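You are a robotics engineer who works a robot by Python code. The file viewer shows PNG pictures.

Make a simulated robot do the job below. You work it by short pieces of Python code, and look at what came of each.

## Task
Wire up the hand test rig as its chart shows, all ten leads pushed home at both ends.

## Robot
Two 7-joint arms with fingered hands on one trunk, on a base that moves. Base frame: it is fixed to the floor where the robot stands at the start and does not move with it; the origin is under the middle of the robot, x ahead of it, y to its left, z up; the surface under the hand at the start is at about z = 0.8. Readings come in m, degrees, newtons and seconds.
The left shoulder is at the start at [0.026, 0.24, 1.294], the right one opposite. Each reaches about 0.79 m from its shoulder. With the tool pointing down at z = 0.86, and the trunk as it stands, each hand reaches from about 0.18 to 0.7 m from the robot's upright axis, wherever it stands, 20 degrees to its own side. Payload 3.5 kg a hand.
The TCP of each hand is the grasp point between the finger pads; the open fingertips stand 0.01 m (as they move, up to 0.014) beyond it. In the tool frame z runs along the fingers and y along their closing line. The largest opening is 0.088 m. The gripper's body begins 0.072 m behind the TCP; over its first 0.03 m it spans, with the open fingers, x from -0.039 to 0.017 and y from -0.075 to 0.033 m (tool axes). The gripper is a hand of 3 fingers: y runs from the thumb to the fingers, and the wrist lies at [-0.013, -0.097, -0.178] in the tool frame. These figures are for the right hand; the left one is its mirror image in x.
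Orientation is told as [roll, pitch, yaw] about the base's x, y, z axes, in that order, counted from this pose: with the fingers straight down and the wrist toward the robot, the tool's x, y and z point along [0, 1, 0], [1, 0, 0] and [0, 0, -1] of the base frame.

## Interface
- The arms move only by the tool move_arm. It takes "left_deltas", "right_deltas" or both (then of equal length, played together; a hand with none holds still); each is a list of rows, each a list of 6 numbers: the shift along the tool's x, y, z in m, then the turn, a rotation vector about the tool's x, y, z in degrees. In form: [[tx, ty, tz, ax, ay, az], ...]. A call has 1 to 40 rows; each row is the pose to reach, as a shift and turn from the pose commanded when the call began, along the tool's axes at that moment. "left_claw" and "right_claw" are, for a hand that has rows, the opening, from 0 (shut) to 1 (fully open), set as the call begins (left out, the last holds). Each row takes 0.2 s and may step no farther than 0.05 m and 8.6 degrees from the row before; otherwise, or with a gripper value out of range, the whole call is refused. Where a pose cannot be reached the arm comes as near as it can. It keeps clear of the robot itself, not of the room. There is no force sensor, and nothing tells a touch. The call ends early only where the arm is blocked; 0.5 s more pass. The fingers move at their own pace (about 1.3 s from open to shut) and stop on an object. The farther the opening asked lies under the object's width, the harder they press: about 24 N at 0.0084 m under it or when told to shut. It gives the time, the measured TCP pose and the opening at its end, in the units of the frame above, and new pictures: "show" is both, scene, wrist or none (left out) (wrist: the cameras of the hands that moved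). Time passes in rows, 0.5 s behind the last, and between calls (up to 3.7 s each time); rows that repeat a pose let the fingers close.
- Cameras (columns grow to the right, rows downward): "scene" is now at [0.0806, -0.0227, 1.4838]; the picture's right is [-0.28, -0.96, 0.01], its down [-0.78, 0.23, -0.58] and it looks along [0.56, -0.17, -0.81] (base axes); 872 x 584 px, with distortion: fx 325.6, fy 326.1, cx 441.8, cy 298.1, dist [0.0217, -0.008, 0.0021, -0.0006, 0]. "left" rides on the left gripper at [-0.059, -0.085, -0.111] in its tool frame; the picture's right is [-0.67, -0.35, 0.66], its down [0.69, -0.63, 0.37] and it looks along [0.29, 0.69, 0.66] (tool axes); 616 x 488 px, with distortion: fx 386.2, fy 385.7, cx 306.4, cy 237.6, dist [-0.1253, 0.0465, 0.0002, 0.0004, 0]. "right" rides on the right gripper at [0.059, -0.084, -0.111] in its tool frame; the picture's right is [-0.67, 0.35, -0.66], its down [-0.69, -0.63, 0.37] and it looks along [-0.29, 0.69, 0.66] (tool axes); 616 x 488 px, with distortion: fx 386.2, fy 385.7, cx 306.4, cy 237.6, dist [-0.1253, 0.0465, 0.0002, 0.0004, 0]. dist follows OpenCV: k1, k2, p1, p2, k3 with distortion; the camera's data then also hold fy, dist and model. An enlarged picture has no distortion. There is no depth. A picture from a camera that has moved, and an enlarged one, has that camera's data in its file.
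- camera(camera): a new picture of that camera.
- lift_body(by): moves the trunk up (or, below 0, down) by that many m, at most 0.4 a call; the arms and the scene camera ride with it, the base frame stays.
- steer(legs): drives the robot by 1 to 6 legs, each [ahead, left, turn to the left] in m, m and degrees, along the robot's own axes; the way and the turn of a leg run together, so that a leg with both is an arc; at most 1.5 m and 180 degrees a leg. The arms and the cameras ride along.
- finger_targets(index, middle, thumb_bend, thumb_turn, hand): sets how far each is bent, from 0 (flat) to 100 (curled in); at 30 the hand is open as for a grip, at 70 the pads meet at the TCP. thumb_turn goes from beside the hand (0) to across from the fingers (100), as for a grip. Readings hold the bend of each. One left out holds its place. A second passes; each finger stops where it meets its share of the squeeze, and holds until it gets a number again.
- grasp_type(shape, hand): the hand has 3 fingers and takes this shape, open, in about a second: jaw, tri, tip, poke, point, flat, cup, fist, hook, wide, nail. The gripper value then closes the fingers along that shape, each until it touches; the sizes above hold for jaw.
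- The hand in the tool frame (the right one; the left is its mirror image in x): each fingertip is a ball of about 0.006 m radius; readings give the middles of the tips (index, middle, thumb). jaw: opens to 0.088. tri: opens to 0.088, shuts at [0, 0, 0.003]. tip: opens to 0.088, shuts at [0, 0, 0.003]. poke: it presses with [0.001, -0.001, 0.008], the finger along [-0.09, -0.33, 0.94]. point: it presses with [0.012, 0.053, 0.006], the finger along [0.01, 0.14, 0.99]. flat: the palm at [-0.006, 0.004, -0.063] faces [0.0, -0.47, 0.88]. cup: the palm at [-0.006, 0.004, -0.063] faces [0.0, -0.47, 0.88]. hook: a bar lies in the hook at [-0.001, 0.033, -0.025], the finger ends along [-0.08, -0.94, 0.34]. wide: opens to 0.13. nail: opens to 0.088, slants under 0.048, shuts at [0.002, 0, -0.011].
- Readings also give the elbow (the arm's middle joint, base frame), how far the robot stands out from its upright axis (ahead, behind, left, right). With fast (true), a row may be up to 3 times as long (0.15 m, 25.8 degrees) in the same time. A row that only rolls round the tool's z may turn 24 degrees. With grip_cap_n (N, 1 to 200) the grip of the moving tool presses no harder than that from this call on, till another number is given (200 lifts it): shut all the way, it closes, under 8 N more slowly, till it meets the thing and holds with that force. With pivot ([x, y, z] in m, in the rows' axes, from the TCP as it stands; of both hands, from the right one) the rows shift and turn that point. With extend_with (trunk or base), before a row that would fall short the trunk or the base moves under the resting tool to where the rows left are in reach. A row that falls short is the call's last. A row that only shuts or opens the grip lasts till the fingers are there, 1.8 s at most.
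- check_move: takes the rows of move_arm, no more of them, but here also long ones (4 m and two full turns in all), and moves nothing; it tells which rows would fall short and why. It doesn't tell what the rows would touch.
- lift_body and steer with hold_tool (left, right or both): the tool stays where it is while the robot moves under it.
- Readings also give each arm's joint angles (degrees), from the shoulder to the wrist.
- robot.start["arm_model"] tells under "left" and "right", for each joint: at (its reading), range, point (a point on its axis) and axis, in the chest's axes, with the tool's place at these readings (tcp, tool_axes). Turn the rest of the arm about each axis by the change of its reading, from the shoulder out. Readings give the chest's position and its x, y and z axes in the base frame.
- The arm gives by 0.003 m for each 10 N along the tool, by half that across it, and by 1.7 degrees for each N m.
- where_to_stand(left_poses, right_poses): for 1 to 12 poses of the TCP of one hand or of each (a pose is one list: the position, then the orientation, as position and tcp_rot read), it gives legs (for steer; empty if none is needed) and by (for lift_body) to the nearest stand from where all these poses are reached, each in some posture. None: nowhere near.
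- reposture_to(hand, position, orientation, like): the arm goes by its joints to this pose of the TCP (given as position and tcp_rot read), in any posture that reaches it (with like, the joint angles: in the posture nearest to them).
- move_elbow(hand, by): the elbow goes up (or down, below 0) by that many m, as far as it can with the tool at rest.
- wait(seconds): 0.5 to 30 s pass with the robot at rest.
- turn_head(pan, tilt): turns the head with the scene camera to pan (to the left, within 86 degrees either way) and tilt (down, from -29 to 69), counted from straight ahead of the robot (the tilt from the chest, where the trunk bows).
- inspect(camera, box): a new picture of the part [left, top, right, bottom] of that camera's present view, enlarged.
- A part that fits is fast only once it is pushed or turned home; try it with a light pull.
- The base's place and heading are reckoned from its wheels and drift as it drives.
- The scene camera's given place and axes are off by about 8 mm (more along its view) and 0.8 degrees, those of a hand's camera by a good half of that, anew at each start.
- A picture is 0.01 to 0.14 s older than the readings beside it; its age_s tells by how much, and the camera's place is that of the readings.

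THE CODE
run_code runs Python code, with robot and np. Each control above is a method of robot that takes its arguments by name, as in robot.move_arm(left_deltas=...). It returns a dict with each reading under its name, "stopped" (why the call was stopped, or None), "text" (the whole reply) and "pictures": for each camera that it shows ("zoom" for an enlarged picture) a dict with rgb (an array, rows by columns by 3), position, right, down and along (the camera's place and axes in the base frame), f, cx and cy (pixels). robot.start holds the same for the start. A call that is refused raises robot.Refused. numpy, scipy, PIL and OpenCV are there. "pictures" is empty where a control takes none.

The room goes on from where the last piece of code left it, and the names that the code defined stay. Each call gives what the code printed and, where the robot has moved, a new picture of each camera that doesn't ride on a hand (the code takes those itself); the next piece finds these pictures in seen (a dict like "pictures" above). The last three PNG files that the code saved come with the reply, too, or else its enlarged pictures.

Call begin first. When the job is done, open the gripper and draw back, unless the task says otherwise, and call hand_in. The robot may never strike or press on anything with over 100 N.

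Request:
begin()

```text
The code runs in /workdir/runs/start0.
time_s: 0.0
left_position: [0.4133, 0.2162, 1.0974]
left_tcp_rot: [0.0, 0.2, 0.0]
left_gripper_width: 0.0877
left_shape: jaw
left_bend: [30.0, 30.0, 30.0, 97.0]
left_fingertips: [[-0.0055, 0.0488, 0.0025], [0.0087, 0.0507, 0.0038], [0.0003, -0.0504, 0.0014]]
left_joint angles: [27.1, -7.5, 10.0, 132.4, 64.8, -164.1, 65.6]
left_elbow: [0.1705, 0.1936, 1.0321]
right_position: [0.4318, -0.1823, 1.0742]
right_tcp_rot: [0.0, 0.1, 0.0]
right_gripper_width: 0.0873
right_shape: jaw
right_bend: [30.0, 30.0, 30.0, 97.0]
right_fingertips: [[0.0055, 0.0492, 0.0024], [-0.0092, 0.0495, 0.0028], [0.0001, -0.0487, 0.0013]]
right_joint angles: [24.3, -5.1, 1.1, 127.1, 50.1, -146.0, 59.4]
right_elbow: [0.1564, -0.2037, 1.0234]
trunk travel left (down, up): [-0.366, 0.089]
robot x, y, heading: [-0.0027, -0.0015, 0.1]
stands out: [0.495, 0.23, 0.307, 0.304]
chest position: [-0.0212, -0.0001, 1.291]
chest axes: [[0.9997, 0.0, -0.024], [0.0, 1.0, 0.0], [0.024, 0.0, 0.9997]]
head pan, tilt: [-16.4, 53.2]
at 0 s; pictures: scene
```

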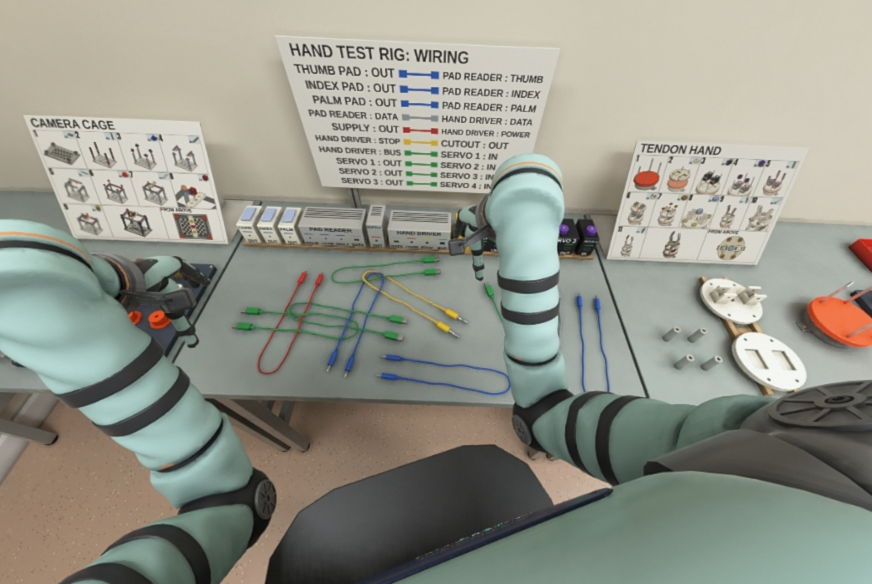

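```python
import numpy as np, json
print({k:(v if k not in('pictures',) else list(v.keys())) for k,v in robot.start.items() if k!='text'})
r=robot.inspect(camera='scene',box=[270,25,570,205])
r=robot.inspect(camera='scene',box=[220,180,460,290])
r=robot.inspect(camera='scene',box=[210,240,640,410])
```

```text
{'stopped': None, 'time_s': 0.0, 'left_position': [0.4133, 0.2162, 1.0974], 'left_tcp_rot': [0.0, 0.2, 0.0], 'left_gripper_width': 0.0877, 'left_shape': 'jaw', 'left_bend': [30.0, 30.0, 30.0, 97.0], 'left_fingertips': [[-0.0055, 0.0488, 0.0025], [0.0087, 0.0507, 0.0038], [0.0003, -0.0504, 0.0014]], 'left_joint angles': [27.1, -7.5, 10.0, 132.4, 64.8, -164.1, 65.6], 'left_elbow': [0.1705, 0.1936, 1.0321], 'right_position': [0.4318, -0.1823, 1.0742], 'right_tcp_rot': [0.0, 0.1, 0.0], 'right_gripper_width': 0.0873, 'right_shape': 'jaw', 'right_bend': [30.0, 30.0, 30.0, 97.0], 'right_fingertips': [[0.0055, 0.0492, 0.0024], [-0.0092, 0.0495, 0.0028], [0.0001, -0.0487, 0.0013]], 'right_joint angles': [24.3, -5.1, 1.1, 127.1, 50.1, -146.0, 59.4], 'right_elbow': [0.1564, -0.2037, 1.0234], 'trunk travel left (down, up)': [-0.366, 0.089], 'robot x, y, heading': [-0.0027, -0.0015, 0.1], 'stands out': [0.495, 0.23, 0.307, 0.304], 'chest position': [-0.0212, -0.0001, 1.291], 'chest axes': [[0.9997, 0.0, -0.024], [0.0, 1.0, 0.0], [0.024, 0.0, 0.9997]], 'head pan, tilt': [-16.4, 53.2], 'pictures': ['scene', 'right', 'left'], 'arm_model': {'left': {'at': [27.05, -7.46, 10.02, 132.39, 64.83, -164.09, 65.56], 'range': [[-66.0, 170.0], [-23.0, 147.0], [-147.0, 147.0], [2.0, 144.0], [-164.0, 164.0], [-164.0, 164.0], [-172.0, 172.0]], 'point': [[0.0378, 0.173, 0.0012], [0.0468, 0.2397, 0.0033], [0.0843, 0.2253, -0.0777], [0.198, 0.1929, -0.2545], [0.2604, 0.2026, -0.1823], [0.3366, 0.2289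, -0.0054], [0.3707, 0.2289, -0.0486]], 'axis': [[0.0005, -0.9553, -0.2955], [0.8899, -0.1344, 0.436], [-0.4149, 0.1592, 0.8958], [-0.032, -0.9865, 0.1605], [-0.3918, -0.1353, -0.91], [-0.9284, -0.3588, -0.0965], [-0.62, -0.0007, 0.7846]], 'slides': [False, False, False, False, False, False, False], 'tcp': [0.4376, 0.2163, -0.181], 'tool_axes': [[-0.0007, 1.0, 0.0004], [0.9997, 0.0007, 0.023], [0.023, 0.0004, -0.9997]]}, 'right': {'at': [24.33, -5.09, 1.14, 127.15, 50.09, -146.0, 59.36], 'range': [[-66.0, 170.0], [-23.0, 147.0], [-147.0, 147.0], [2.0, 144.0], [-164.0, 164.0], [-164.0, 164.0], [-172.0, 172.0]], 'point': [[0.0378, -0.173, 0.0012], [0.046, -0.2399, 0.0029], [0.0806, -0.2297, -0.08], [0.1876, -0.2029, -0.2619], [0.2578, -0.1973, -0.1967], [0.3544, -0.1948, -0.0281], [0.3886, -0.1948, -0.0712]], 'axis': [[-0.0005, -0.9553, 0.2955], [-0.9105, -0.1217, -0.3951], [0.3827, 0.1131, -0.9169], [0.1381, -0.9883, -0.0643], [0.497, 0.013, 0.8677], [0.8944, -0.4417, 0.0708], [0.621, -0.0007, -0.7838]], 'slides': [False, False, False, False, False, False, False], 'tcp': [0.4556, -0.1822, -0.2035], 'tool_axes': [[0.0005, 1.0, -0.0004], [0.9997, -0.0005, 0.0242], [0.0242, -0.0004, -0.9997]]}}}
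at 0 s; pictures: 002_zoom.png, 003_zoom.png, 004_zoom.png
```

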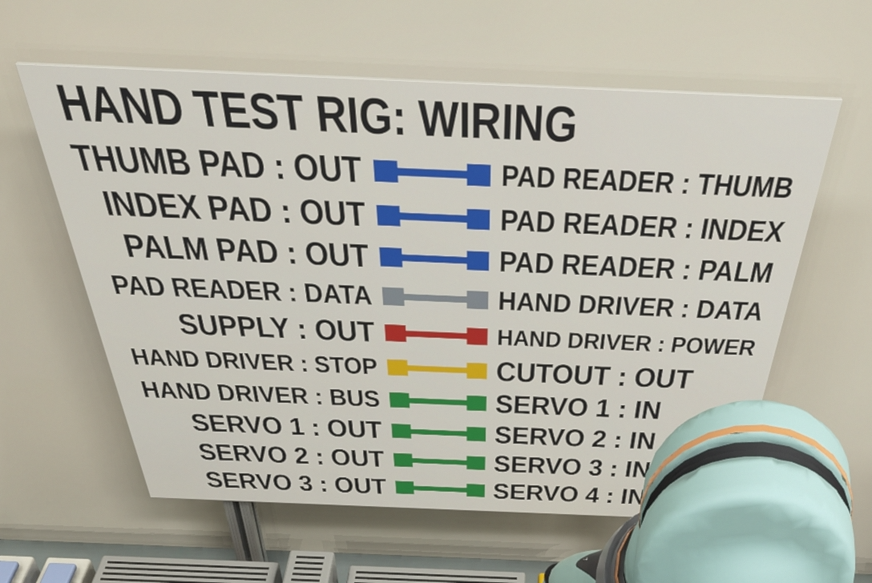

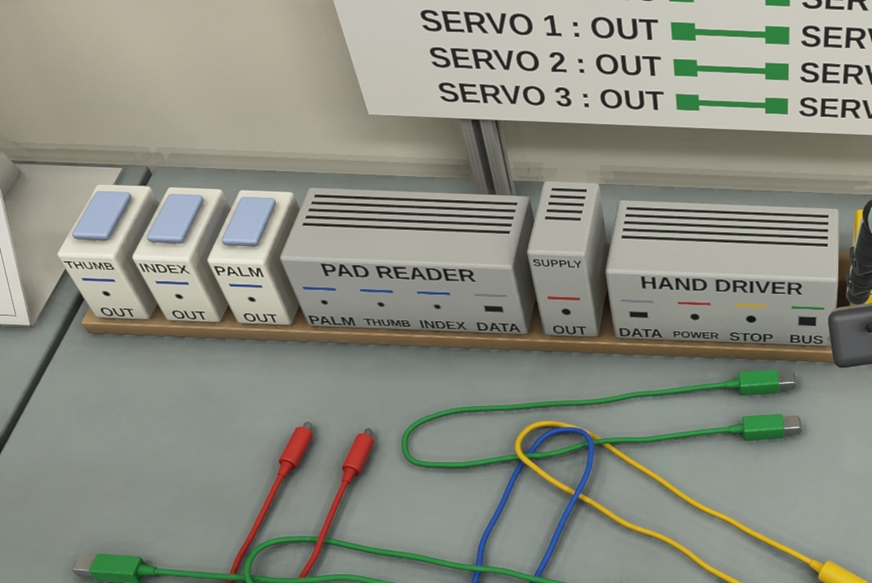

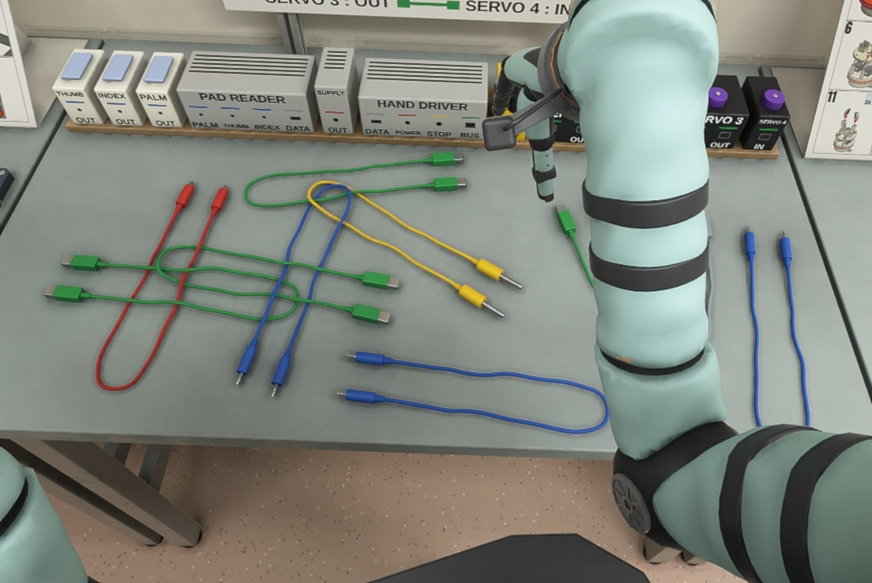

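```python
import cv2, time
from PIL import Image
from scipy.spatial.transform import Rotation as Rot
R0=np.array([[0,1,0],[1,0,0],[0,0,-1.]]).T
def rpy2R(rpy): return Rot.from_euler('xyz',rpy,degrees=True).as_matrix()@R0
def R2rpy(R): return Rot.from_matrix(R@R0.T).as_euler('xyz',degrees=True)
def save(img,name): Image.fromarray(np.ascontiguousarray(img)).save(name)
for k,p in robot.start['pictures'].items():
    print(k,{a:(b if a!='rgb' else b.shape) for a,b in p.items()})
save(robot.start['pictures']['left']['rgb'],'l.png');save(robot.start['pictures']['right']['rgb'],'r.png')
```

```text
scene {'position': array([ 0.0806, -0.0227,  1.4838]), 'right': array([-0.2827, -0.9592,  0.0068]), 'down': array([-0.7819,  0.2264, -0.5808]), 'along': array([ 0.5555, -0.1696, -0.814 ]), 'f': 325.6, 'cx': 441.8, 'cy': 298.1, 'fy': 326.1, 'dist': array([ 0.0217, -0.008 ,  0.0021, -0.0006,  0.    ]), 'model': 'radial', 'age_s': 0.033, 'rgb': (584, 872, 3)}
right {'position': array([ 0.3482, -0.1243,  1.1854]), 'right': array([ 0.3495, -0.6696,  0.6553]), 'down': array([-0.6301, -0.6857, -0.3645]), 'along': array([ 0.6934, -0.2854, -0.6616]), 'f': 386.2, 'cx': 306.4, 'cy': 237.6, 'fy': 385.7, 'dist': array([-0.1253,  0.0465,  0.0002,  0.0004,  0.    ]), 'model': 'radial', 'age_s': 0.03, 'rgb': (488, 616, 3)}
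left {'position': array([0.3299, 0.1583, 1.2086]), 'right': array([-0.3492, -0.6694, -0.6557]), 'down': array([-0.6311,  0.6852, -0.3635]), 'along': array([ 0.6927,  0.2869, -0.6617]), 'f': 386.2, 'cx': 306.4, 'cy': 237.6, 'fy': 385.7, 'dist': array([-0.1253,  0.0465,  0.0002,  0.0004,  0.    ]), 'model': 'radial', 'age_s': 0.03, 'rgb': (488, 616, 3)}
at 0 s; pictures: l.png, r.png
```

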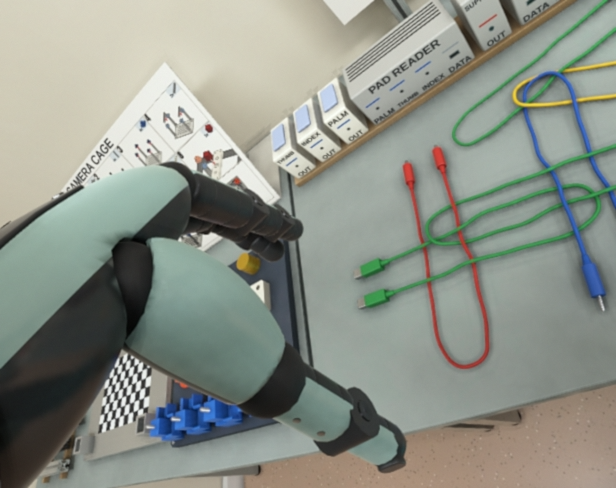

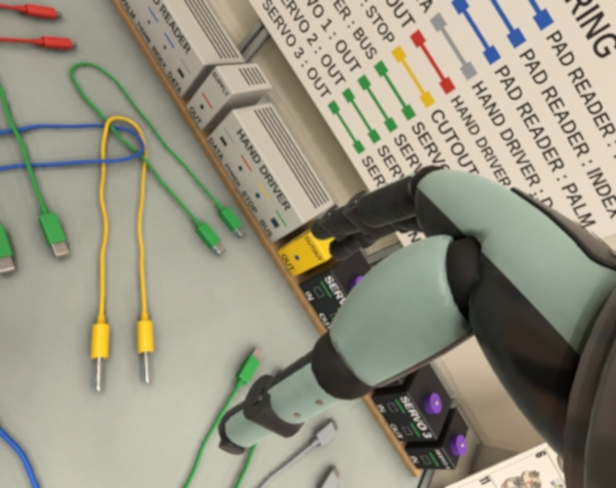

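```python
S={'last':robot.start,'cmd':{}}
def upd(r):
    if 'left_position' in r: S['last']=r
    return r
def meas(h,r=None):
    r=r or S['last']; return np.array(r[h+'_position']),rpy2R(r[h+'_tcp_rot'])
for h in('left','right'): S['cmd'][h]=meas(h)
def mkrows(p0,Ra,wps,step=0.04,astep=7.5):
    rows=[];pc,Rc=p0,Ra
    for w in wps:
        p,R=np.array(w[0],float),w[1]
        st=w[2] if len(w)>2 else step
        rv=Rot.from_matrix(Rc.T@R).as_rotvec()
        n=max(1,int(np.ceil(np.linalg.norm(p-pc)/st-1e-6)),int(np.ceil(np.degrees(np.linalg.norm(rv))/astep-1e-6)))
        for i in range(1,n+1):
            pi=pc+(p-pc)*i/n; Ri=Rc@Rot.from_rotvec(rv*i/n).as_matrix()
            rows.append((pi,Ri))
        pc,Rc=p,R
    return rows
def todelta(p0,Ra,rows):
    return [[float(x) for x in list(Ra.T@(p-p0))+list(Rot.from_matrix(Ra.T@R).as_rotvec(degrees=True))] for p,R in rows]
def brief(r,h):
    return f"t={r['time_s']:.0f} {h} p={r[h+'_position']} rpy={r[h+'_tcp_rot']} w={r[h+'_gripper_width']} J={r[h+'_joint angles']} stop={r['stopped']}"
def chk(h,wps):
    p0,Ra=S['cmd'][h]
    r=robot.check_move(**{h+'_deltas':todelta(p0,Ra,[(np.array(w[0],float),w[1]) for w in wps])})
    return r
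def go(h,wps,claw=None,step=0.04,astep=7.5,show=None,v=True,**kw):
    p0,Ra=S['cmd'][h]
    rows=mkrows(p0,Ra,wps,step,astep)
    while rows:
        part,rows=rows[:40],rows[40:]
        p0,Ra=S['cmd'][h]
        a={h+'_deltas':todelta(p0,Ra,part)}
        if claw is not None: a[h+'_claw']=float(claw)
        if show and not rows: a['show']=show
        r=upd(robot.move_arm(**a,**kw))
        S['cmd'][h]=part[-1]
        if r['stopped']:
            print('STOPPED',r['text']); S['cmd'][h]=meas(h); break
    if v: print(brief(r,h), 'err mm',np.round((meas(h)[0]-S['cmd'][h][0])*1000,1))
    return r
r=go('right',[([0.33,-0.48,1.1],rpy2R([0,0,-20]))])
print(r['text'])
r=robot.inspect(camera='scene',box=[430,190,640,330])
r=robot.inspect(camera='scene',box=[400,250,660,410])
```

```text
t=3 right p=[0.3268, -0.4811, 1.1027] rpy=[-0.2, 0.1, -19.8] w=0.0874 J=[0.8, 39.1, 38.0, 128.8, 90.5, -135.1, 64.4] stop=None err mm [-3.2 -1.1  2.7]
time_s: 2.9
left_position: [0.4142, 0.2148, 1.0988]
left_tcp_rot: [0.1, 0.2, 0.0]
left_gripper_width: 0.0877
left_shape: jaw
left_bend: [30.0, 30.0, 30.0, 97.0]
left_fingertips: [[-0.0055, 0.0488, 0.0025], [0.0087, 0.0507, 0.0038], [0.0003, -0.0504, 0.0014]]
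left_joint angles: [27.1, -7.3, 10.0, 132.2, 64.9, -164.1, 65.6]
left_elbow: [0.1722, 0.1958, 1.0321]
right_position: [0.3268, -0.4811, 1.1027]
right_tcp_rot: [-0.2, 0.1, -19.8]
right_gripper_width: 0.0874
right_shape: jaw
right_bend: [30.0, 30.0, 30.0, 97.0]
right_fingertips: [[0.0055, 0.0492, 0.0024], [-0.0092, 0.0495, 0.0028], [0.0001, -0.0487, 0.0013]]
right_joint angles: [0.8, 39.1, 38.0, 128.8, 90.5, -135.1, 64.4]
right_elbow: [0.0375, -0.4427, 1.0694]
right joints allow a turn about the tool's z of: [60.0, -110.0]
trunk travel left (down, up): [-0.366, 0.089]
robot x, y, heading: [-0.0027, -0.0015, 0.1]
stands out: [0.478, 0.23, 0.305, 0.527]
chest position: [-0.0212, -0.001, 1.2916]
chest axes: [[0.9997, 0.0, -0.0234], [0.0, 1.0, 0.0012], [0.0234, -0.0012, 0.9997]]
head pan, tilt: [-16.4, 53.2]
at 3 s; pictures: scene, 006_zoom.png, 007_zoom.png
```

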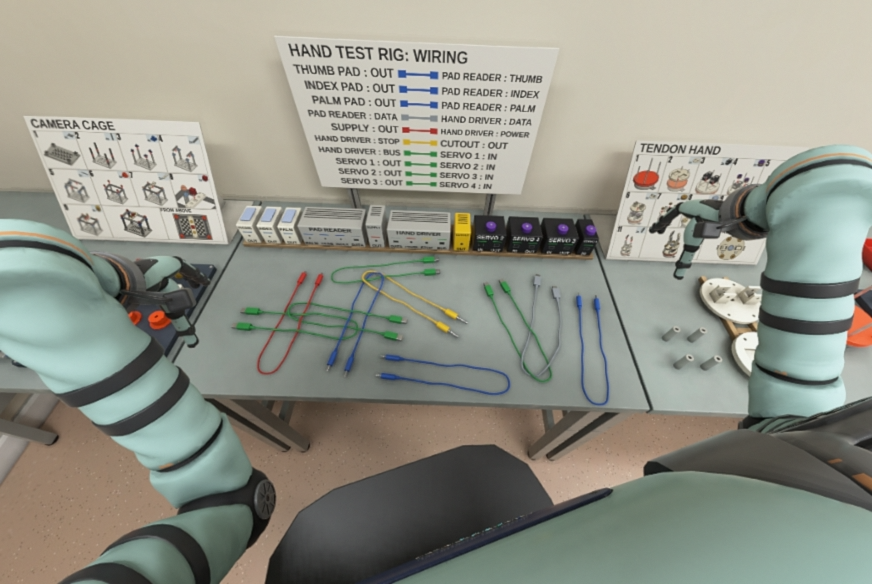

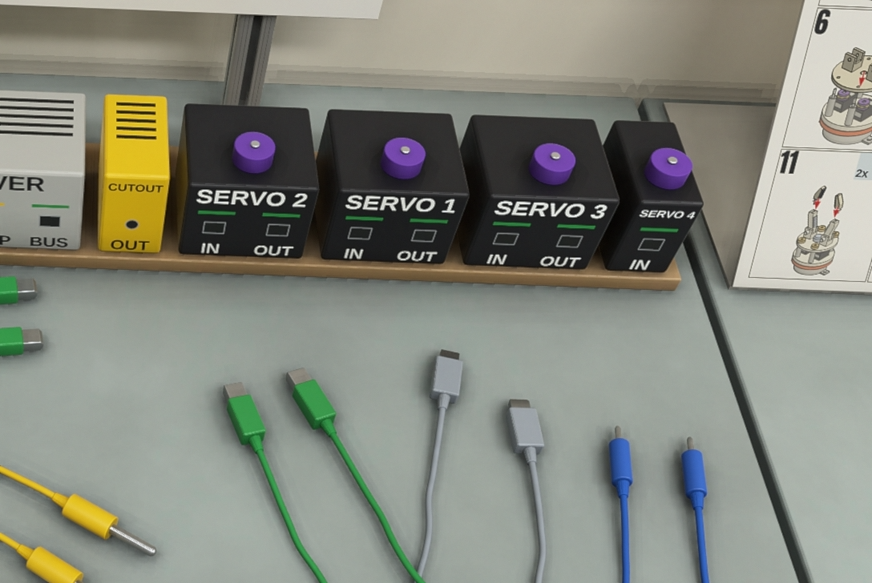

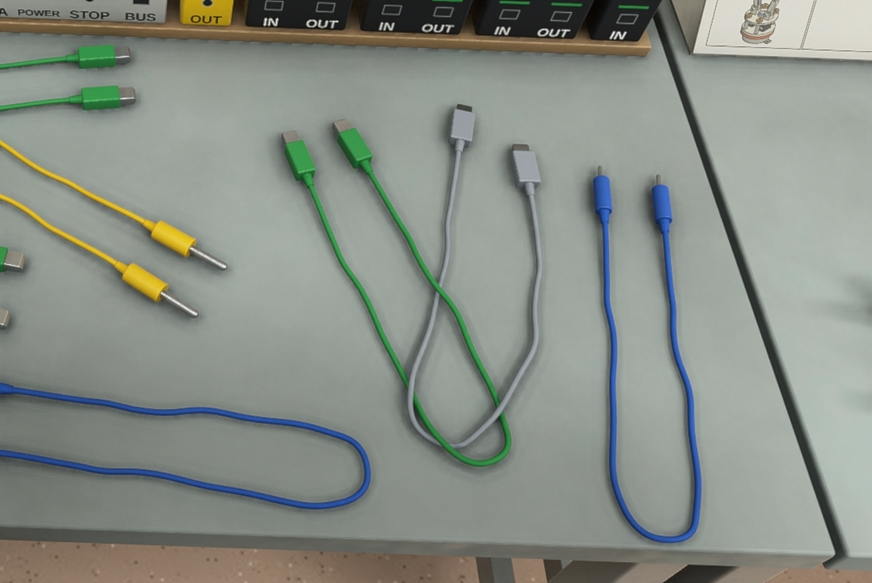

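```python
def Kmat(p): return np.array([[p['f'],0,p['cx']],[0,p.get('fy',p['f']),p['cy']],[0,0,1.]])
def Rcam(p):
    M=np.array([p['right'],p['down'],p['along']]).T
    U,_,Vt=np.linalg.svd(M); return U@Vt
def dist(p): return np.array(p.get('dist',np.zeros(5)),float)
def ray(p,uv):
    x=cv2.undistortPointsIter(np.array([[uv]],float),Kmat(p),dist(p),None,None,(3,50,1e-9))[0,0]
    d=Rcam(p)@np.array([x[0],x[1],1]); return np.array(p['position'],float),d/np.linalg.norm(d)
def onz(p,uv,z):
    o,d=ray(p,uv); return o+d*(z-o[2])/d[2]
def proj(p,X):
    X=np.atleast_2d(np.array(X,float)); Xc=(X-p['position'])@Rcam(p)
    return cv2.projectPoints(Xc,np.zeros(3),np.zeros(3),Kmat(p),dist(p))[0][:,0]
def tri(obs):
    A=np.zeros((3,3));b=np.zeros(3);rs=[ray(p,uv) for p,uv in obs]
    for o,d in rs:
        M=np.eye(3)-np.outer(d,d);A+=M;b+=M@o
    X=np.linalg.solve(A,b)
    return X,[round(1000*np.linalg.norm(np.cross(X-o,d)),1) for o,d in rs]
np.set_printoptions(precision=4,suppress=True,linewidth=160)
sc=seen['scene']
for n,uv in dict(boardL=(243,247),boardR=(591,260),tabFL=(180,397),tabFR=(645,411),red1=(303,277),yel=(452,315),blueR=(580,302),blueBot=(597,404)).items():
    print(n,onz(sc,uv,0.8))
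L0=robot.start['pictures']['left'];Rr0=robot.start['pictures']['right'];s0=robot.start['pictures']['scene']
print(tri([(s0,(303,277)),(L0,(409,174))]))
print(tri([(s0,(451,314)),(Rr0,(146,336))]))
print(tri([(s0,(243,246)),(L0,(299,185))]))
print(tri([(sc,(591,260)),(Rr0,(418,478))]))
```

```text
boardL [0.8797 0.3305 0.8   ]
boardR [ 0.5564 -0.6072  0.8   ]
tabFL [0.4575 0.4305 0.8   ]
tabFR [ 0.1569 -0.4882  0.8   ]
red1 [0.7181 0.1721 0.8   ]
yel [ 0.4904 -0.176   0.8   ]
blueR [ 0.4369 -0.5025  0.8   ]
blueBot [ 0.1966 -0.4011  0.8   ]
(array([0.6523, 0.1545, 0.8616]), [np.float64(6.0), np.float64(6.0)])
(array([ 0.4858, -0.1798,  0.8119]), [np.float64(9.0), np.float64(9.0)])
(array([0.7533, 0.2721, 0.8979]), [np.float64(10.6), np.float64(10.6)])
(array([ 0.5272, -0.5683,  0.8501]), [np.float64(4.9), np.float64(4.9)])
at 3 s; pictures: none, as the robot has not moved
```

```python
for n,uv in dict(legL=(300,450),legL2=(285,420),legR=(533,458),legR2=(548,420)).items(): print(n,onz(sc,uv,0.0))
print('base',onz(sc,(480,447),0.3),onz(sc,(325,488),0.3))
r=upd(robot.steer(legs=[[0,0,-19]]))
r=upd(robot.turn_head(pan=0,tilt=50))
for h in('left','right'): S['cmd'][h]=meas(h)
print(r['text'])
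```

```text
legL [0.5152 0.4539 0.    ]
legL2 [0.6582 0.5121 0.    ]
legR [ 0.212  -0.4651  0.    ]
legR2 [ 0.3314 -0.5955  0.    ]
base [ 0.2652 -0.2198  0.3   ] [0.2927 0.2864 0.3   ]
time_s: 5.7
left_position: [0.4641, 0.0601, 1.0978]
left_tcp_rot: [0.1, 0.3, -19.9]
left_gripper_width: 0.0877
left_shape: jaw
left_bend: [30.0, 30.0, 30.0, 97.0]
left_fingertips: [[-0.0055, 0.0488, 0.0025], [0.0087, 0.0507, 0.0038], [0.0003, -0.0504, 0.0014]]
left_joint angles: [27.1, -7.2, 9.9, 132.2, 64.9, -163.9, 65.7]
left_elbow: [0.2274, 0.1244, 1.0312]
right_position: [0.1433, -0.5647, 1.1027]
right_tcp_rot: [-0.2, 0.2, -39.8]
right_gripper_width: 0.0874
right_shape: jaw
right_bend: [30.0, 30.0, 30.0, 97.0]
right_fingertips: [[0.0055, 0.0492, 0.0024], [-0.0092, 0.0495, 0.0028], [0.0001, -0.0487, 0.0013]]
right_joint angles: [0.9, 39.1, 38.0, 128.8, 90.5, -135.1, 64.4]
right_elbow: [-0.1165, -0.4303, 1.0698]
trunk travel left (down, up): [-0.366, 0.089]
robot x, y, heading: [-0.0036, 0.0002, -20.1]
stands out: [0.478, 0.265, 0.305, 0.527]
chest position: [-0.0202, 0.0049, 1.2906]
chest axes: [[0.9399, -0.3407, -0.0235], [0.3408, 0.9401, 0.0012], [0.0216, -0.0091, 0.9997]]
head pan, tilt: [0.1, 50.0]
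at 6 s; pictures: scene
```

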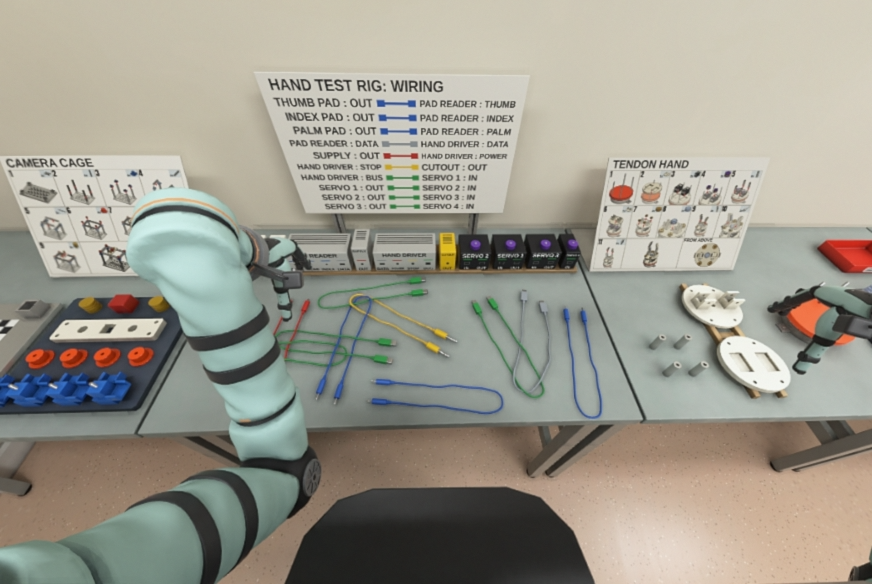

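```python
src=r'''
import numpy as np, cv2, time, pickle
from PIL import Image
from scipy.spatial.transform import Rotation as Rot
from scipy.optimize import least_squares
# W frame = base frame turned by -20 deg (x towards the rig)
RW=Rot.from_euler('z',-20,degrees=True).as_matrix()
def meas(h,r=None):
    r=r or S['last']; return RW.T@np.array(r[h+'_position']),RW.T@rpy2R(r[h+'_tcp_rot'])
def toW(p):
    q=dict(p)
    for k in('position','right','down','along'): q[k]=RW.T@np.array(p[k],float)
    return q
def brief(r,h):
    p,R=meas(h,r)
    return f"t={r['time_s']:.0f} {h} p={np.round(p,4)} rpy={np.round(R2rpy(R),1)} w={r[h+'_gripper_width']} J={r[h+'_joint angles']} stop={r['stopped']}"
def sync():
    for h in('left','right'): S['cmd'][h]=meas(h)
AM=robot.start['arm_model']
def fk(h,q,full=False):
    m=AM[h];R=np.eye(3);t=np.zeros(3);pts=[]
    for i in range(7):
        a=np.array(m['axis'][i]);a=a/np.linalg.norm(a);c=np.array(m['point'][i])
        pts.append(R@c+t)
        Ri=Rot.from_rotvec(a*np.radians(q[i]-m['at'][i])).as_matrix()
        t=R@(c-Ri@c)+t;R=R@Ri
    p=R@np.array(m['tcp'])+t;Rt=R@np.array(m['tool_axes']).T
    return (p,Rt,pts) if full else (p,Rt)
def chest(r=None):
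    r=r or S['last']; return RW.T@np.array(r['chest position']),RW.T@np.array(r['chest axes']).T
def ik(h,p,R,q0,ch=None,w=1e-4):
    cp,cR=ch or chest();pc=cR.T@(np.array(p)-cp);Rc=cR.T@R
    rg=np.array(AM[h]['range']);q0=np.clip(q0,rg[:,0]+1,rg[:,1]-1)
    def f(q):
        a,b=fk(h,q);return np.r_[(a-pc)*10,Rot.from_matrix(Rc.T@b).as_rotvec(),w*(q-q0)]
    s=least_squares(f,q0,bounds=(rg[:,0],rg[:,1]))
    return s.x,np.linalg.norm(s.fun[:6])
'''
open('/workdir/h1.py','w').write(src);exec(src);sync()
r=S['last'];cp,cR=chest()
for h in('left','right'):
    p,R=fk(h,r[h+'_joint angles']);print(cp+cR@p,meas(h)[0],R2rpy(cR@R))
sc=toW(seen['scene'])
for z in(0.8,0.84):
  for n,uv in dict(boardM=(400,275),boardR=(577,275),tabFL=(140,435),tabFR=(641,421)).items(): print(n,onz(sc,uv,z))
for h,pp,yaw in [('right',[0.62,-0.35,0.9],90),('right',[0.62,0,0.9],90),('right',[0.62,0.2,0.9],90),('left',[0.62,0.35,0.9],-90),('left',[0.62,0,0.9],-90)]:
    c=chk(h,[(pp,rpy2R([0,0,yaw]))]);print(h,pp,c['text'])
```

```text
[0.4131 0.2146 1.0996] [0.4156 0.2152 1.0978] [0.0883 0.0345 0.1025]
[ 0.327  -0.4826  1.1036] [ 0.3278 -0.4816  1.1027] [ -0.1212  -0.0299 -19.7572]
boardM [0.7223 0.1207 0.8   ]
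boardR [ 0.723  -0.3862  0.8   ]
tabFL [0.2872 0.6049 0.8   ]
tabFR [ 0.3145 -0.4117  0.8   ]
boardM [0.6853 0.1136 0.84  ]
boardR [ 0.686  -0.3638  0.84  ]
tabFL [0.2756 0.5697 0.84  ]
tabFR [ 0.3013 -0.3878  0.84  ]
right [0.62, -0.35, 0.9] right hand would fall short: row 1 (row 1: the arm is stretched; short by 0.068 m and 20.0 degrees; the last pose is in reach with the trunk moved by -0.3 m; with extend_with the robot looks for a place from which the rows are in reach)
right fingertips at the last pose, as now bent (base frame): [[0.474, -0.494, 0.899], [0.488, -0.498, 0.898], [0.445, -0.589, 0.901]]
right [0.62, 0, 0.9] right hand would fall short: row 1 (row 1: the arm is stretched; short by 0.061 m and 11.0 degrees; the last pose is in reach with the trunk moved by -0.25 m; with extend_with the robot looks for a place from which the rows are in reach)
right fingertips at the last pose, as now bent (base frame): [[0.594, -0.165, 0.899], [0.608, -0.169, 0.898], [0.565, -0.26, 0.9]]
right [0.62, 0.2, 0.9] right hand would fall short: row 1 (row 1: the arm is stretched; short by 0.134 m and 19.0 degrees; no clear posture reaches the last pose from here; it does with the base 0.1 m ahead and 0.0 to the left and the trunk moved by -0.3; with extend_with the robot looks for a place from which the rows are in reach)
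right fingertips at the last pose, as now bent (base frame): [[0.663, 0.023, 0.898], [0.676, 0.019, 0.897], [0.634, -0.072, 0.9]]
left [0.62, 0.35, 0.9] left hand would fall short: row 1 (row 1: the arm is stretched; short by 0.059 m and 17.0 degrees; the last pose is in reach with the trunk moved by -0.3 m; with extend_with the robot looks for a place from which the rows are in reach)
left fingertips at the last pose, as now bent (base frame): [[0.679, 0.075, 0.9], [0.692, 0.069, 0.899], [0.718, 0.166, 0.901]]
left [0.62, 0, 0.9] left hand would fall short: row 1 (row 1: the arm is stretched; short by 0.049 m and 12.0 degrees; the last pose is in reach with the trunk moved by -0.2 m; with extend_with the robot looks for a place from which the rows are in reach)
left fingertips at the last pose, as now bent (base frame): [[0.559, -0.254, 0.901], [0.572, -0.26, 0.9], [0.598, -0.163, 0.901]]
at 6 s; pictures: scene
```

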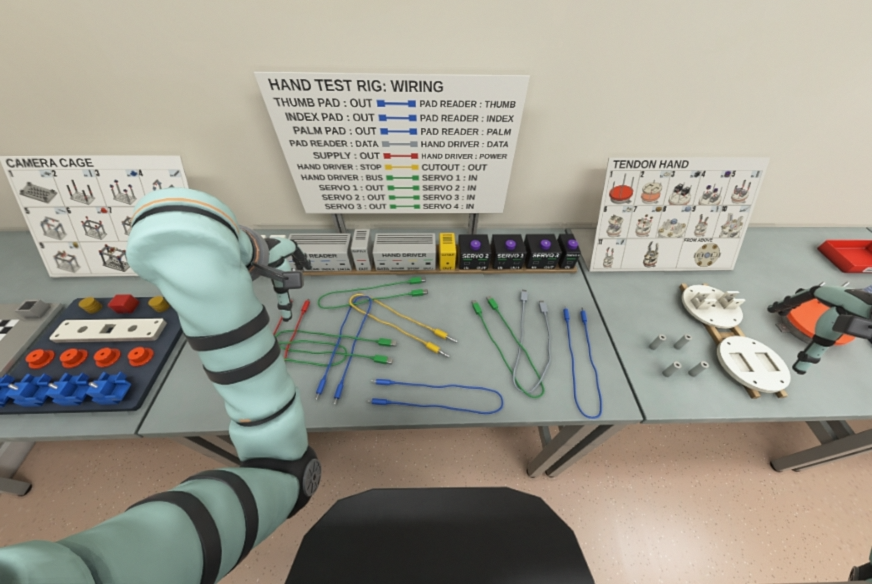

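```python
src=r'''
def cam(c):
    r=robot.camera(camera=c); p=toW(list(r['pictures'].values())[0]); p['cam']=c
    if c!='scene': p['tcp']=meas(c,r if 'left_position' in r else None)
    return p
def zoom(c,box):
    r=robot.inspect(camera=c,box=[int(round(b)) for b in box]); p=toW(r['pictures']['zoom']); p['cam']=c
    if c!='scene': p['tcp']=meas(c,r if 'left_position' in r else None)
    return p
'''
open('/workdir/h2.py','w').write(src);exec(src)
r=go('left',[([0.36,0.42,1.1],rpy2R([0,0,0]))])
c=chk('right',[([0.40,-0.3,1.05],rpy2R([0,0,30])),([0.47,-0.22,1.0],rpy2R([0,0,70]))]);print(c['text'])
r=go('right',[([0.40,-0.3,1.05],rpy2R([0,0,30])),([0.47,-0.22,1.0],rpy2R([0,0,70]))])
print(r['right_elbow'])
a=cam('right');save(a['rgb'],'r.png')
rr=robot.camera(camera='right');print(rr.keys());print(rr['text'])
```

```text
t=7 left p=[0.408  0.2376 1.1001] rpy=[0.1 0.3 0.1] w=0.0877 J=[29.3, -12.5, 18.6, 133.7, 61.9, -165.0, 55.7] stop=None err mm [  48.  -182.4    0.1]
every row is in reach
right fingertips at the last pose, as now bent (base frame): [[0.393, -0.327, 0.999], [0.405, -0.335, 0.998], [0.334, -0.406, 1.0]]
STOPPED time_s: 7.7
left_position: [0.4631, 0.0843, 1.1007]
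left_tcp_rot: [0.1, 0.3, -19.9]
left_gripper_width: 0.0877
left_shape: jaw
left_bend: [30.0, 30.0, 30.0, 97.0]
left_fingertips: [[-0.0055, 0.0488, 0.0025], [0.0087, 0.0507, 0.0038], [0.0003, -0.0504, 0.0014]]
left_joint angles: [29.1, -12.5, 18.5, 133.8, 61.8, -164.9, 55.8]
left_elbow: [0.2221, 0.1006, 1.0416]
right_position: [0.1569, -0.5481, 1.0972]
right_tcp_rot: [-0.1, 0.2, -33.7]
right_gripper_width: 0.0874
right_shape: jaw
right_bend: [30.0, 30.0, 30.0, 97.0]
right_fingertips: [[0.0055, 0.0492, 0.0024], [-0.0092, 0.0495, 0.0028], [0.0001, -0.0487, 0.0013]]
right_joint angles: [1.6, 38.0, 35.5, 129.5, 91.1, -133.6, 60.7]
right_elbow: [-0.1103, -0.4279, 1.0654]
right joints allow a turn about the tool's z of: [60.0, -110.0]
trunk travel left (down, up): [-0.366, 0.089]
robot x, y, heading: [-0.0035, 0.0002, -20.1]
stands out: [0.471, 0.265, 0.309, 0.519]
chest position: [-0.0217, 0.0066, 1.2923]
chest axes: [[0.9399, -0.3407, -0.023], [0.3408, 0.9401, 0.0016], [0.0211, -0.0093, 0.9997]]
head pan, tilt: [0.1, 50.0]
stopped in row 3 (left hand): the arm was blocked (arm near the robot's body); the commanded pose is now the measured one
t=8 right p=[ 0.3349 -0.4614  1.0972] rpy=[ -0.1   0.2 -13.7] w=0.0874 J=[1.6, 38.0, 35.5, 129.5, 91.1, -133.6, 60.7] stop=stopped in row 3 (left hand): the arm was blocked (arm near the robot's body); the commanded pose is now the measured one err mm [0. 0. 0.]
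[-0.1103, -0.4279, 1.0654]
dict_keys(['stopped', 'text', 'taken', 'pictures'])
taken
at 8 s; pictures: scene, r.png
```

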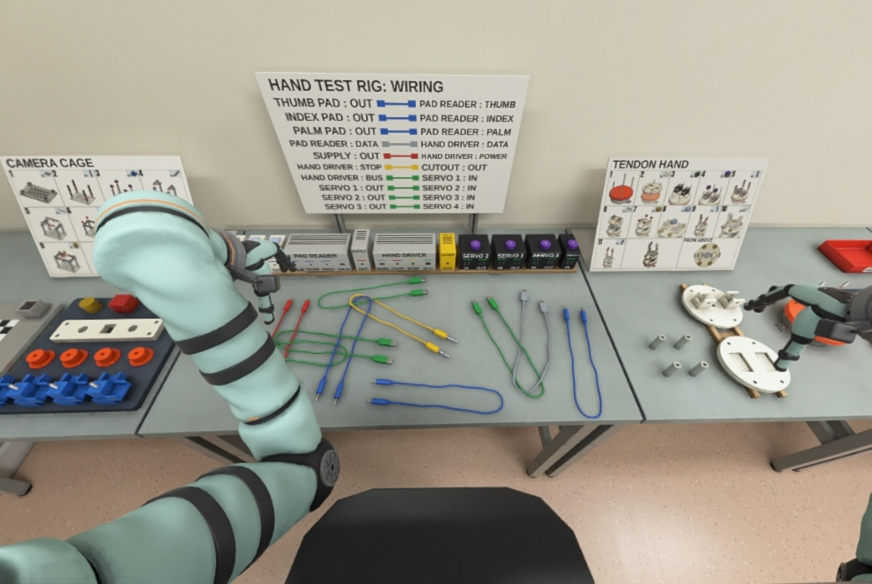

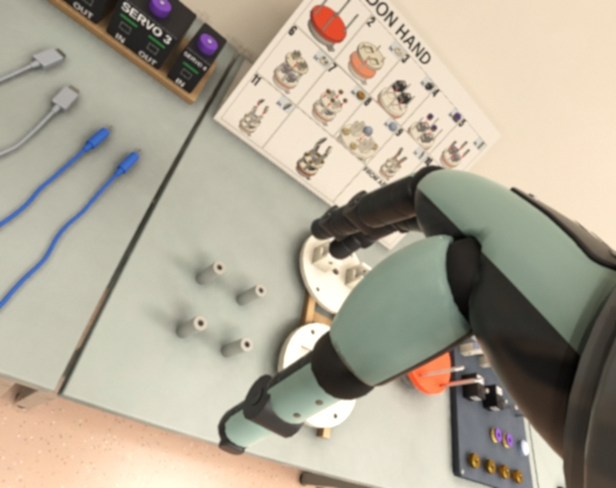

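```python
src=r'''
class Short(Exception): pass
def go(h,wps,claw=None,step=0.04,astep=7.5,show=None,v=True,check=True,tol=0.008,**kw):
    p0,Ra=S['cmd'][h]
    rows=mkrows(p0,Ra,wps,step,astep)
    while rows:
        part,rows=rows[:40],rows[40:]
        p0,Ra=S['cmd'][h]
        a={h+'_deltas':todelta(p0,Ra,part)}
        if check:
            c=robot.check_move(**a)
            if not c['text'].startswith('every row'): raise Short('CHECK: '+c['text'].split('\n')[0])
        if claw is not None: a[h+'_claw']=float(claw)
        if show and not rows: a['show']=show
        r=upd(robot.move_arm(**a,**kw))
        S['cmd'][h]=part[-1]
        e=meas(h)[0]-part[-1][0]
        tail=[l for l in r['text'].split('\n') if 'short' in l or 'stopped' in l]
        if r['stopped'] or tail:
            print(brief(r,h),'err',np.round(e*1000,1)); S['cmd'][h]=meas(h); raise Short(str(tail))
        if np.linalg.norm(e)>tol: print('LARGE ERR',np.round(e*1000,1))
    if v: print(brief(r,h),'elb',np.round(RW.T@np.array(r[h+'_elbow']),2),'err mm',np.round((meas(h)[0]-S['cmd'][h][0])*1000,1))
    return r
def repost(h,p,R,like=None):
    a=dict(hand=h,position=[float(x) for x in RW@np.array(p)],orientation=[float(x) for x in R2rpy(RW@R)])
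    if like is not None: a['like']=[float(x) for x in like]
    r=upd(robot.reposture_to(**a)); S['cmd'][h]=(np.array(p,float),R)
    print(brief(r,h),'elb',np.round(RW.T@np.array(r[h+'_elbow']),2),'err mm',np.round((meas(h)[0]-p)*1000,1))
    if r['stopped']: S['cmd'][h]=meas(h)
    return r
'''
open('/workdir/h3.py','w').write(src);exec(src);sync()
r=upd(robot.move_elbow(hand='left',by=0.1));print(brief(r,'left'),r['left_elbow']);print(r['text'].split('\n')[-2:])
# explore postures
rng=np.random.default_rng(0)
def sols(h,p,R,ch=None,n=25):
    rg=np.array(AM[h]['range']);out=[]
    for i in range(n):
        q,e=ik(h,p,R,rng.uniform(rg[:,0],rg[:,1]),ch,w=1e-6)
        if e<1e-3:
            cp,cR=ch or chest();el=cp+cR@fk(h,q,True)[2][3]
            out.append((np.round(q),np.round(el,2),round(min((q-rg[:,0]).min(),(rg[:,1]-q).min()))))
    return sorted(out,key=lambda a:-a[2])
for s in sols('left',[0.36,0.42,1.1],rpy2R([0,0,0]))[:10]: print(s)
print()
for s in sols('right',[0.47,-0.22,0.9],rpy2R([0,0,90]))[:10]: print(s)
```

```text
t=8 left p=[0.4069 0.2379 1.1003] rpy=[0.1 0.3 0.1] w=0.0877 J=[29.1, -12.5, 18.5, 133.8, 61.8, -164.9, 55.8] stop=None [0.2221, 0.1006, 1.0416]
['chest axes: [[0.9399, -0.3407, -0.0234], [0.3408, 0.9401, 0.0012], [0.0216, -0.0091, 0.9997]]', 'head pan, tilt: [0.1, 50.0]']
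(array([ -42.,  100.,   30.,  124., -124.,   50., -152.]), array([0.01, 0.53, 1.35]), 20)
(array([-13.,  73.,  20., 126.,  88., -84.,  51.]), array([0.  , 0.53, 1.21]), 18)
(array([  -3.,   55.,   24.,  127.,   91., -106.,   51.]), array([0.02, 0.49, 1.13]), 17)
(array([   5.,   40.,   29.,  127.,   94., -128.,   52.]), array([0.06, 0.44, 1.07]), 17)
(array([  29.,  118.,  -50.,  128., -121.,   33., -138.]), array([0.03, 0.51, 1.42]), 16)
(array([  16.,  120.,  -38.,  128., -120.,   30., -135.]), array([0.03, 0.51, 1.43]), 16)
(array([  32.,  118.,  -52.,  129., -121.,   34., -138.]), array([0.03, 0.51, 1.42]), 15)
(array([ 40., 117., -60., 129.,  76., -35.,  58.]), array([0.03, 0.52, 1.42]), 15)
(array([ 84.,  -7., 103., 129.,  86., 136.,  30.]), array([0.32, 0.15, 1.24]), 15)
(array([  94.,   -3.,  113.,  129.,   -5., -123.,  -63.]), array([0.33, 0.15, 1.29]), 15)

(array([ 54.,  53., -73.,  72., -78.,  61.,  83.]), array([ 0.25, -0.43,  1.2 ]), 70)
(array([ 55.,  53., -76.,  72., -75.,  60.,  83.]), array([ 0.25, -0.43,  1.2 ]), 70)
(array([ 51.,  52., -68.,  72., -83.,  64.,  84.]), array([ 0.24, -0.43,  1.19]), 70)
(array([ 60.,  54., -84.,  72., -67.,  56.,  81.]), array([ 0.26, -0.42,  1.22]), 63)
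(array([  40.,   45.,  -44.,   72., -107.,   80.,   82.]), array([ 0.22, -0.41,  1.14]), 57)
(array([  38.,   43.,  -39.,   72., -112.,   83.,   81.]), array([ 0.22, -0.41,  1.13]), 52)
(array([ 37.,  41., -36.,  72., 114., -86., -50.]), array([ 0.21, -0.4 ,  1.12]), 50)
(array([  30.,   21.,   -3.,   71.,   97., -115.,  -43.]), array([ 0.2 , -0.33,  1.06]), 44)
(array([  76.,   51., -113.,   72.,  -32.,   45.,   67.]), array([ 0.29, -0.4 ,  1.27]), 34)
(array([ 55.,  53., -74.,  72., 136., -61., -64.]), array([ 0.25, -0.43,  1.2 ]), 28)
at 8 s; pictures: scene
```

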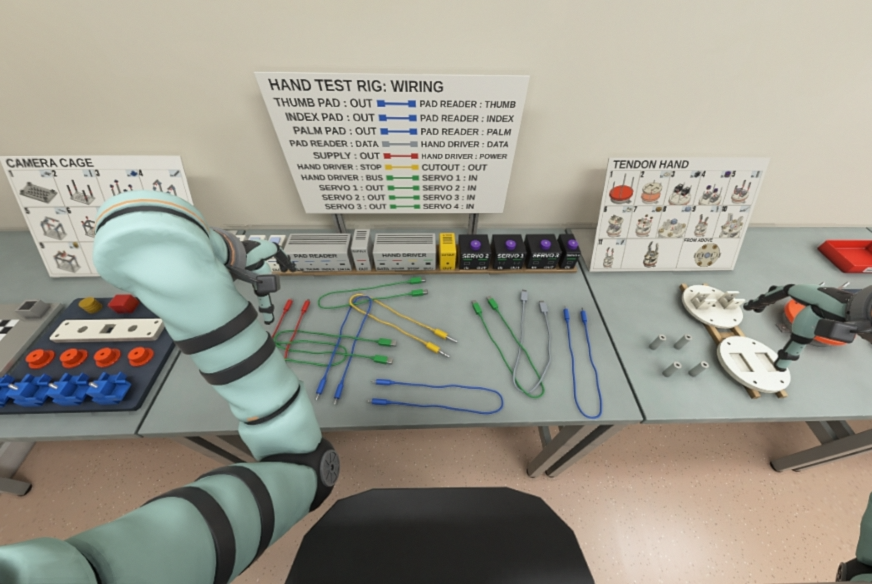

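```python
r=repost('left',[0.38,0.42,1.1],rpy2R([0,0,0]),like=[-3,55,24,127,91,-106,51])
q,e=ik('right',[0.45,-0.25,1.02],rpy2R([0,0,60]),np.array([20,55,-20,100,100,-85,0.]));print(q,e)
r=repost('right',[0.45,-0.25,1.02],rpy2R([0,0,60]),like=q)
print(r['text'])
a=cam('right');save(a['rgb'],'r.png')
```

```text
t=11 left p=[0.3797 0.4219 1.0998] rpy=[ 0.1  0.1 -0.2] w=0.0877 J=[-0.4, 59.6, 19.4, 123.4, 90.0, -102.6, 51.2] stop=None elb [0.04 0.51 1.14] err mm [-0.3  1.9 -0.2]
[ 26.9334  52.7513 -19.2237 102.797  102.9311 -86.173   -4.4802] 5.308435111913339e-06
t=13 right p=[ 0.4494 -0.2509  1.0213] rpy=[ 0.1  0.  59.7] w=0.0879 J=[27.0, 54.4, -20.5, 103.6, 103.2, -84.3, -4.3] stop=None elb [ 0.16 -0.46  1.15] err mm [-0.6 -0.9  1.3]
time_s: 12.9
left_position: [0.5014, 0.267, 1.0998]
left_tcp_rot: [0.1, 0.0, -20.1]
left_gripper_width: 0.0877
left_shape: jaw
left_bend: [30.0, 30.0, 30.0, 97.0]
left_fingertips: [[-0.0055, 0.0488, 0.0025], [0.0087, 0.0507, 0.0038], [0.0003, -0.0504, 0.0014]]
left_joint angles: [-0.7, 59.3, 19.6, 123.6, 89.7, -102.5, 51.1]
left_elbow: [0.2097, 0.4621, 1.1478]
right_position: [0.3365, -0.3895, 1.0213]
right_tcp_rot: [0.1, 0.0, 39.7]
right_gripper_width: 0.0879
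right_shape: jaw
right_bend: [30.0, 30.0, 30.0, 97.0]
right_fingertips: [[0.0055, 0.0492, 0.0024], [-0.0092, 0.0495, 0.0028], [0.0001, -0.0487, 0.0013]]
right_joint angles: [27.0, 54.4, -20.5, 103.6, 103.2, -84.3, -4.3]
right_elbow: [-0.0086, -0.491, 1.1458]
trunk travel left (down, up): [-0.366, 0.089]
robot x, y, heading: [-0.0036, 0.0002, -20.1]
stands out: [0.496, 0.265, 0.578, 0.545]
chest position: [-0.0199, 0.0069, 1.2921]
chest axes: [[0.9399, -0.3407, -0.0236], [0.3408, 0.9401, -0.0003], [0.0223, -0.0077, 0.9997]]
head pan, tilt: [0.1, 50.0]
at 13 s; pictures: scene, r.png
```

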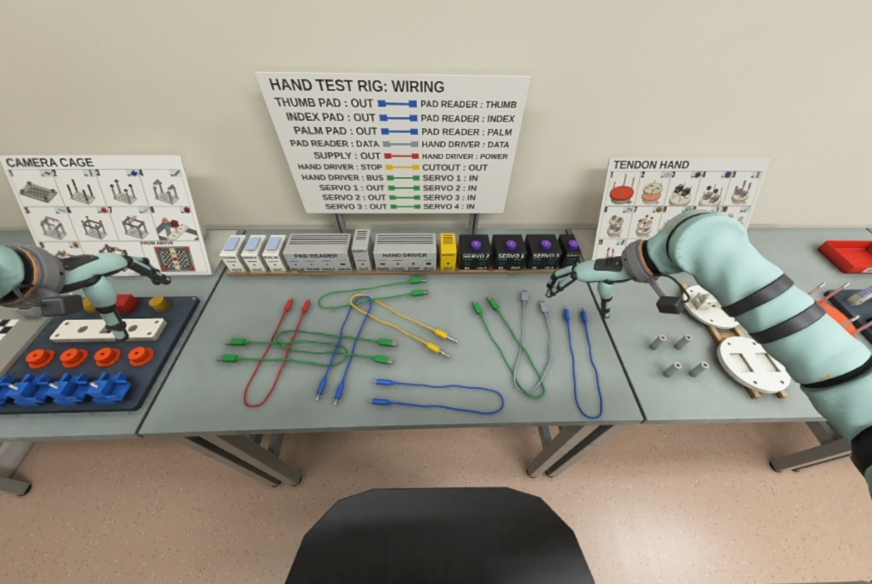

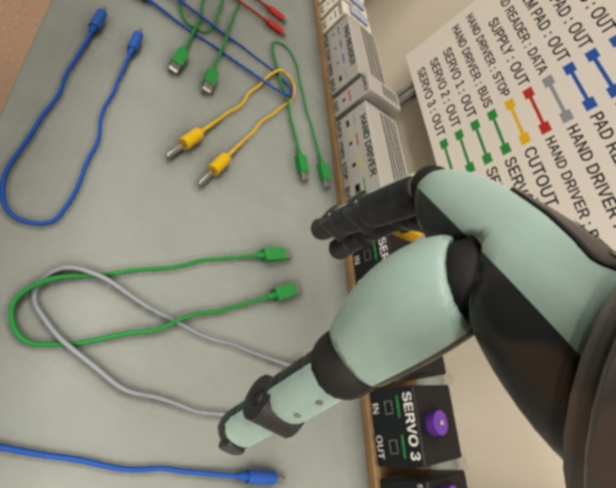

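```python
V={'right':[],'left':[],'scene':[]}
V['scene'].append(cam('scene'))
poses=[([0.45,-0.25,1.02],[0,0,60]),([0.48,-0.15,1.0],[0,0,40]),([0.48,-0.05,1.0],[0,0,15]),([0.50,-0.15,0.99],[0,0,0]),([0.5,-0.3,0.99],[0,-15,10]),([0.52,-0.2,1.0],[0,-30,30]),([0.48,-0.15,1.0],[-20,-20,70]),([0.48,-0.2,1.0],[-25,0,90]),([0.45,-0.28,1.04],[0,-15,45])]
for p,o in poses:
    try:
        go('right',[(p,rpy2R(o))]); robot.wait(seconds=0.5); V['right'].append(cam('right'))
    except Short as e: print(e)
def mosaic(ims,n=3,s=0.5):
    ims=[cv2.resize(i,None,fx=s,fy=s,interpolation=cv2.INTER_AREA) for i in ims]
    H=max(i.shape[0] for i in ims);W=max(i.shape[1] for i in ims)
    out=np.zeros((H*((len(ims)+n-1)//n),W*n,3),np.uint8)
    for k,i in enumerate(ims): out[k//n*H:k//n*H+i.shape[0],k%n*W:k%n*W+i.shape[1]]=i
    return out
save(mosaic([v['rgb'] for v in V['right']]),'m.png')
```

```text
t=13 right p=[ 0.4493 -0.2511  1.0213] rpy=[ 0.1  0.  59.7] w=0.0879 J=[27.0, 54.4, -20.5, 103.6, 103.2, -84.3, -4.3] stop=None elb [ 0.16 -0.46  1.15] err mm [-0.7 -1.1  1.3]
t=15 right p=[ 0.4792 -0.1493  0.9999] rpy=[-0.  -0.1 40.1] w=0.0879 J=[34.1, 41.5, -32.1, 105.5, 74.0, -81.9, 30.0] stop=None elb [ 0.2  -0.41  1.11] err mm [-0.8  0.7 -0.1]
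t=17 right p=[ 0.4817 -0.0484  1.0012] rpy=[ 0.  0. 15.] w=0.0879 J=[40.3, 22.4, -39.9, 104.0, 53.1, -103.5, 73.2] stop=None elb [ 0.24 -0.31  1.09] err mm [1.7 1.6 1.2]
t=18 right p=[ 0.5012 -0.151   0.9884] rpy=[ 0.3  0.3 -0. ] w=0.0879 J=[33.7, 30.4, -32.3, 105.5, 51.7, -103.8, 78.0] stop=None elb [ 0.21 -0.36  1.08] err mm [ 1.2 -1.  -1.6]
t=20 right p=[ 0.5034 -0.3056  0.9906] rpy=[  0.2 -15.    9.8] w=0.0879 J=[15.8, 54.5, -21.3, 108.5, 48.3, -57.2, 45.4] stop=None elb [ 0.11 -0.48  1.12] err mm [ 3.4 -5.6  0.6]
t=22 right p=[ 0.5202 -0.2035  0.9985] rpy=[  0.  -30.1  29.9] w=0.0879 J=[19.7, 50.1, -30.3, 105.3, 45.6, -30.7, 23.8] stop=None elb [ 0.13 -0.46  1.11] err mm [ 0.2 -3.5 -1.5]
t=24 right p=[ 0.4818 -0.1507  0.9986] rpy=[-20.2 -20.   69.9] w=0.0879 J=[44.1, 64.5, -62.9, 108.8, 67.3, -18.3, -10.9] stop=None elb [ 0.19 -0.48  1.21] err mm [ 1.8 -0.7 -1.4]
t=26 right p=[ 0.481  -0.2022  0.9999] rpy=[-25.2  -0.3  90. ] w=0.0879 J=[61.2, 70.3, -78.2, 104.0, 108.4, -31.4, -56.2] stop=None elb [ 0.22 -0.48  1.27] err mm [ 1.  -2.2 -0.1]
t=28 right p=[ 0.4497 -0.2815  1.0399] rpy=[  0.3 -15.1  45. ] w=0.0879 J=[56.0, 88.5, -78.6, 111.9, 118.9, -14.6, -30.2] stop=None elb [ 0.14 -0.52  1.32] err mm [-0.3 -1.5 -0.1]
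at 28 s; pictures: scene, m.png
```

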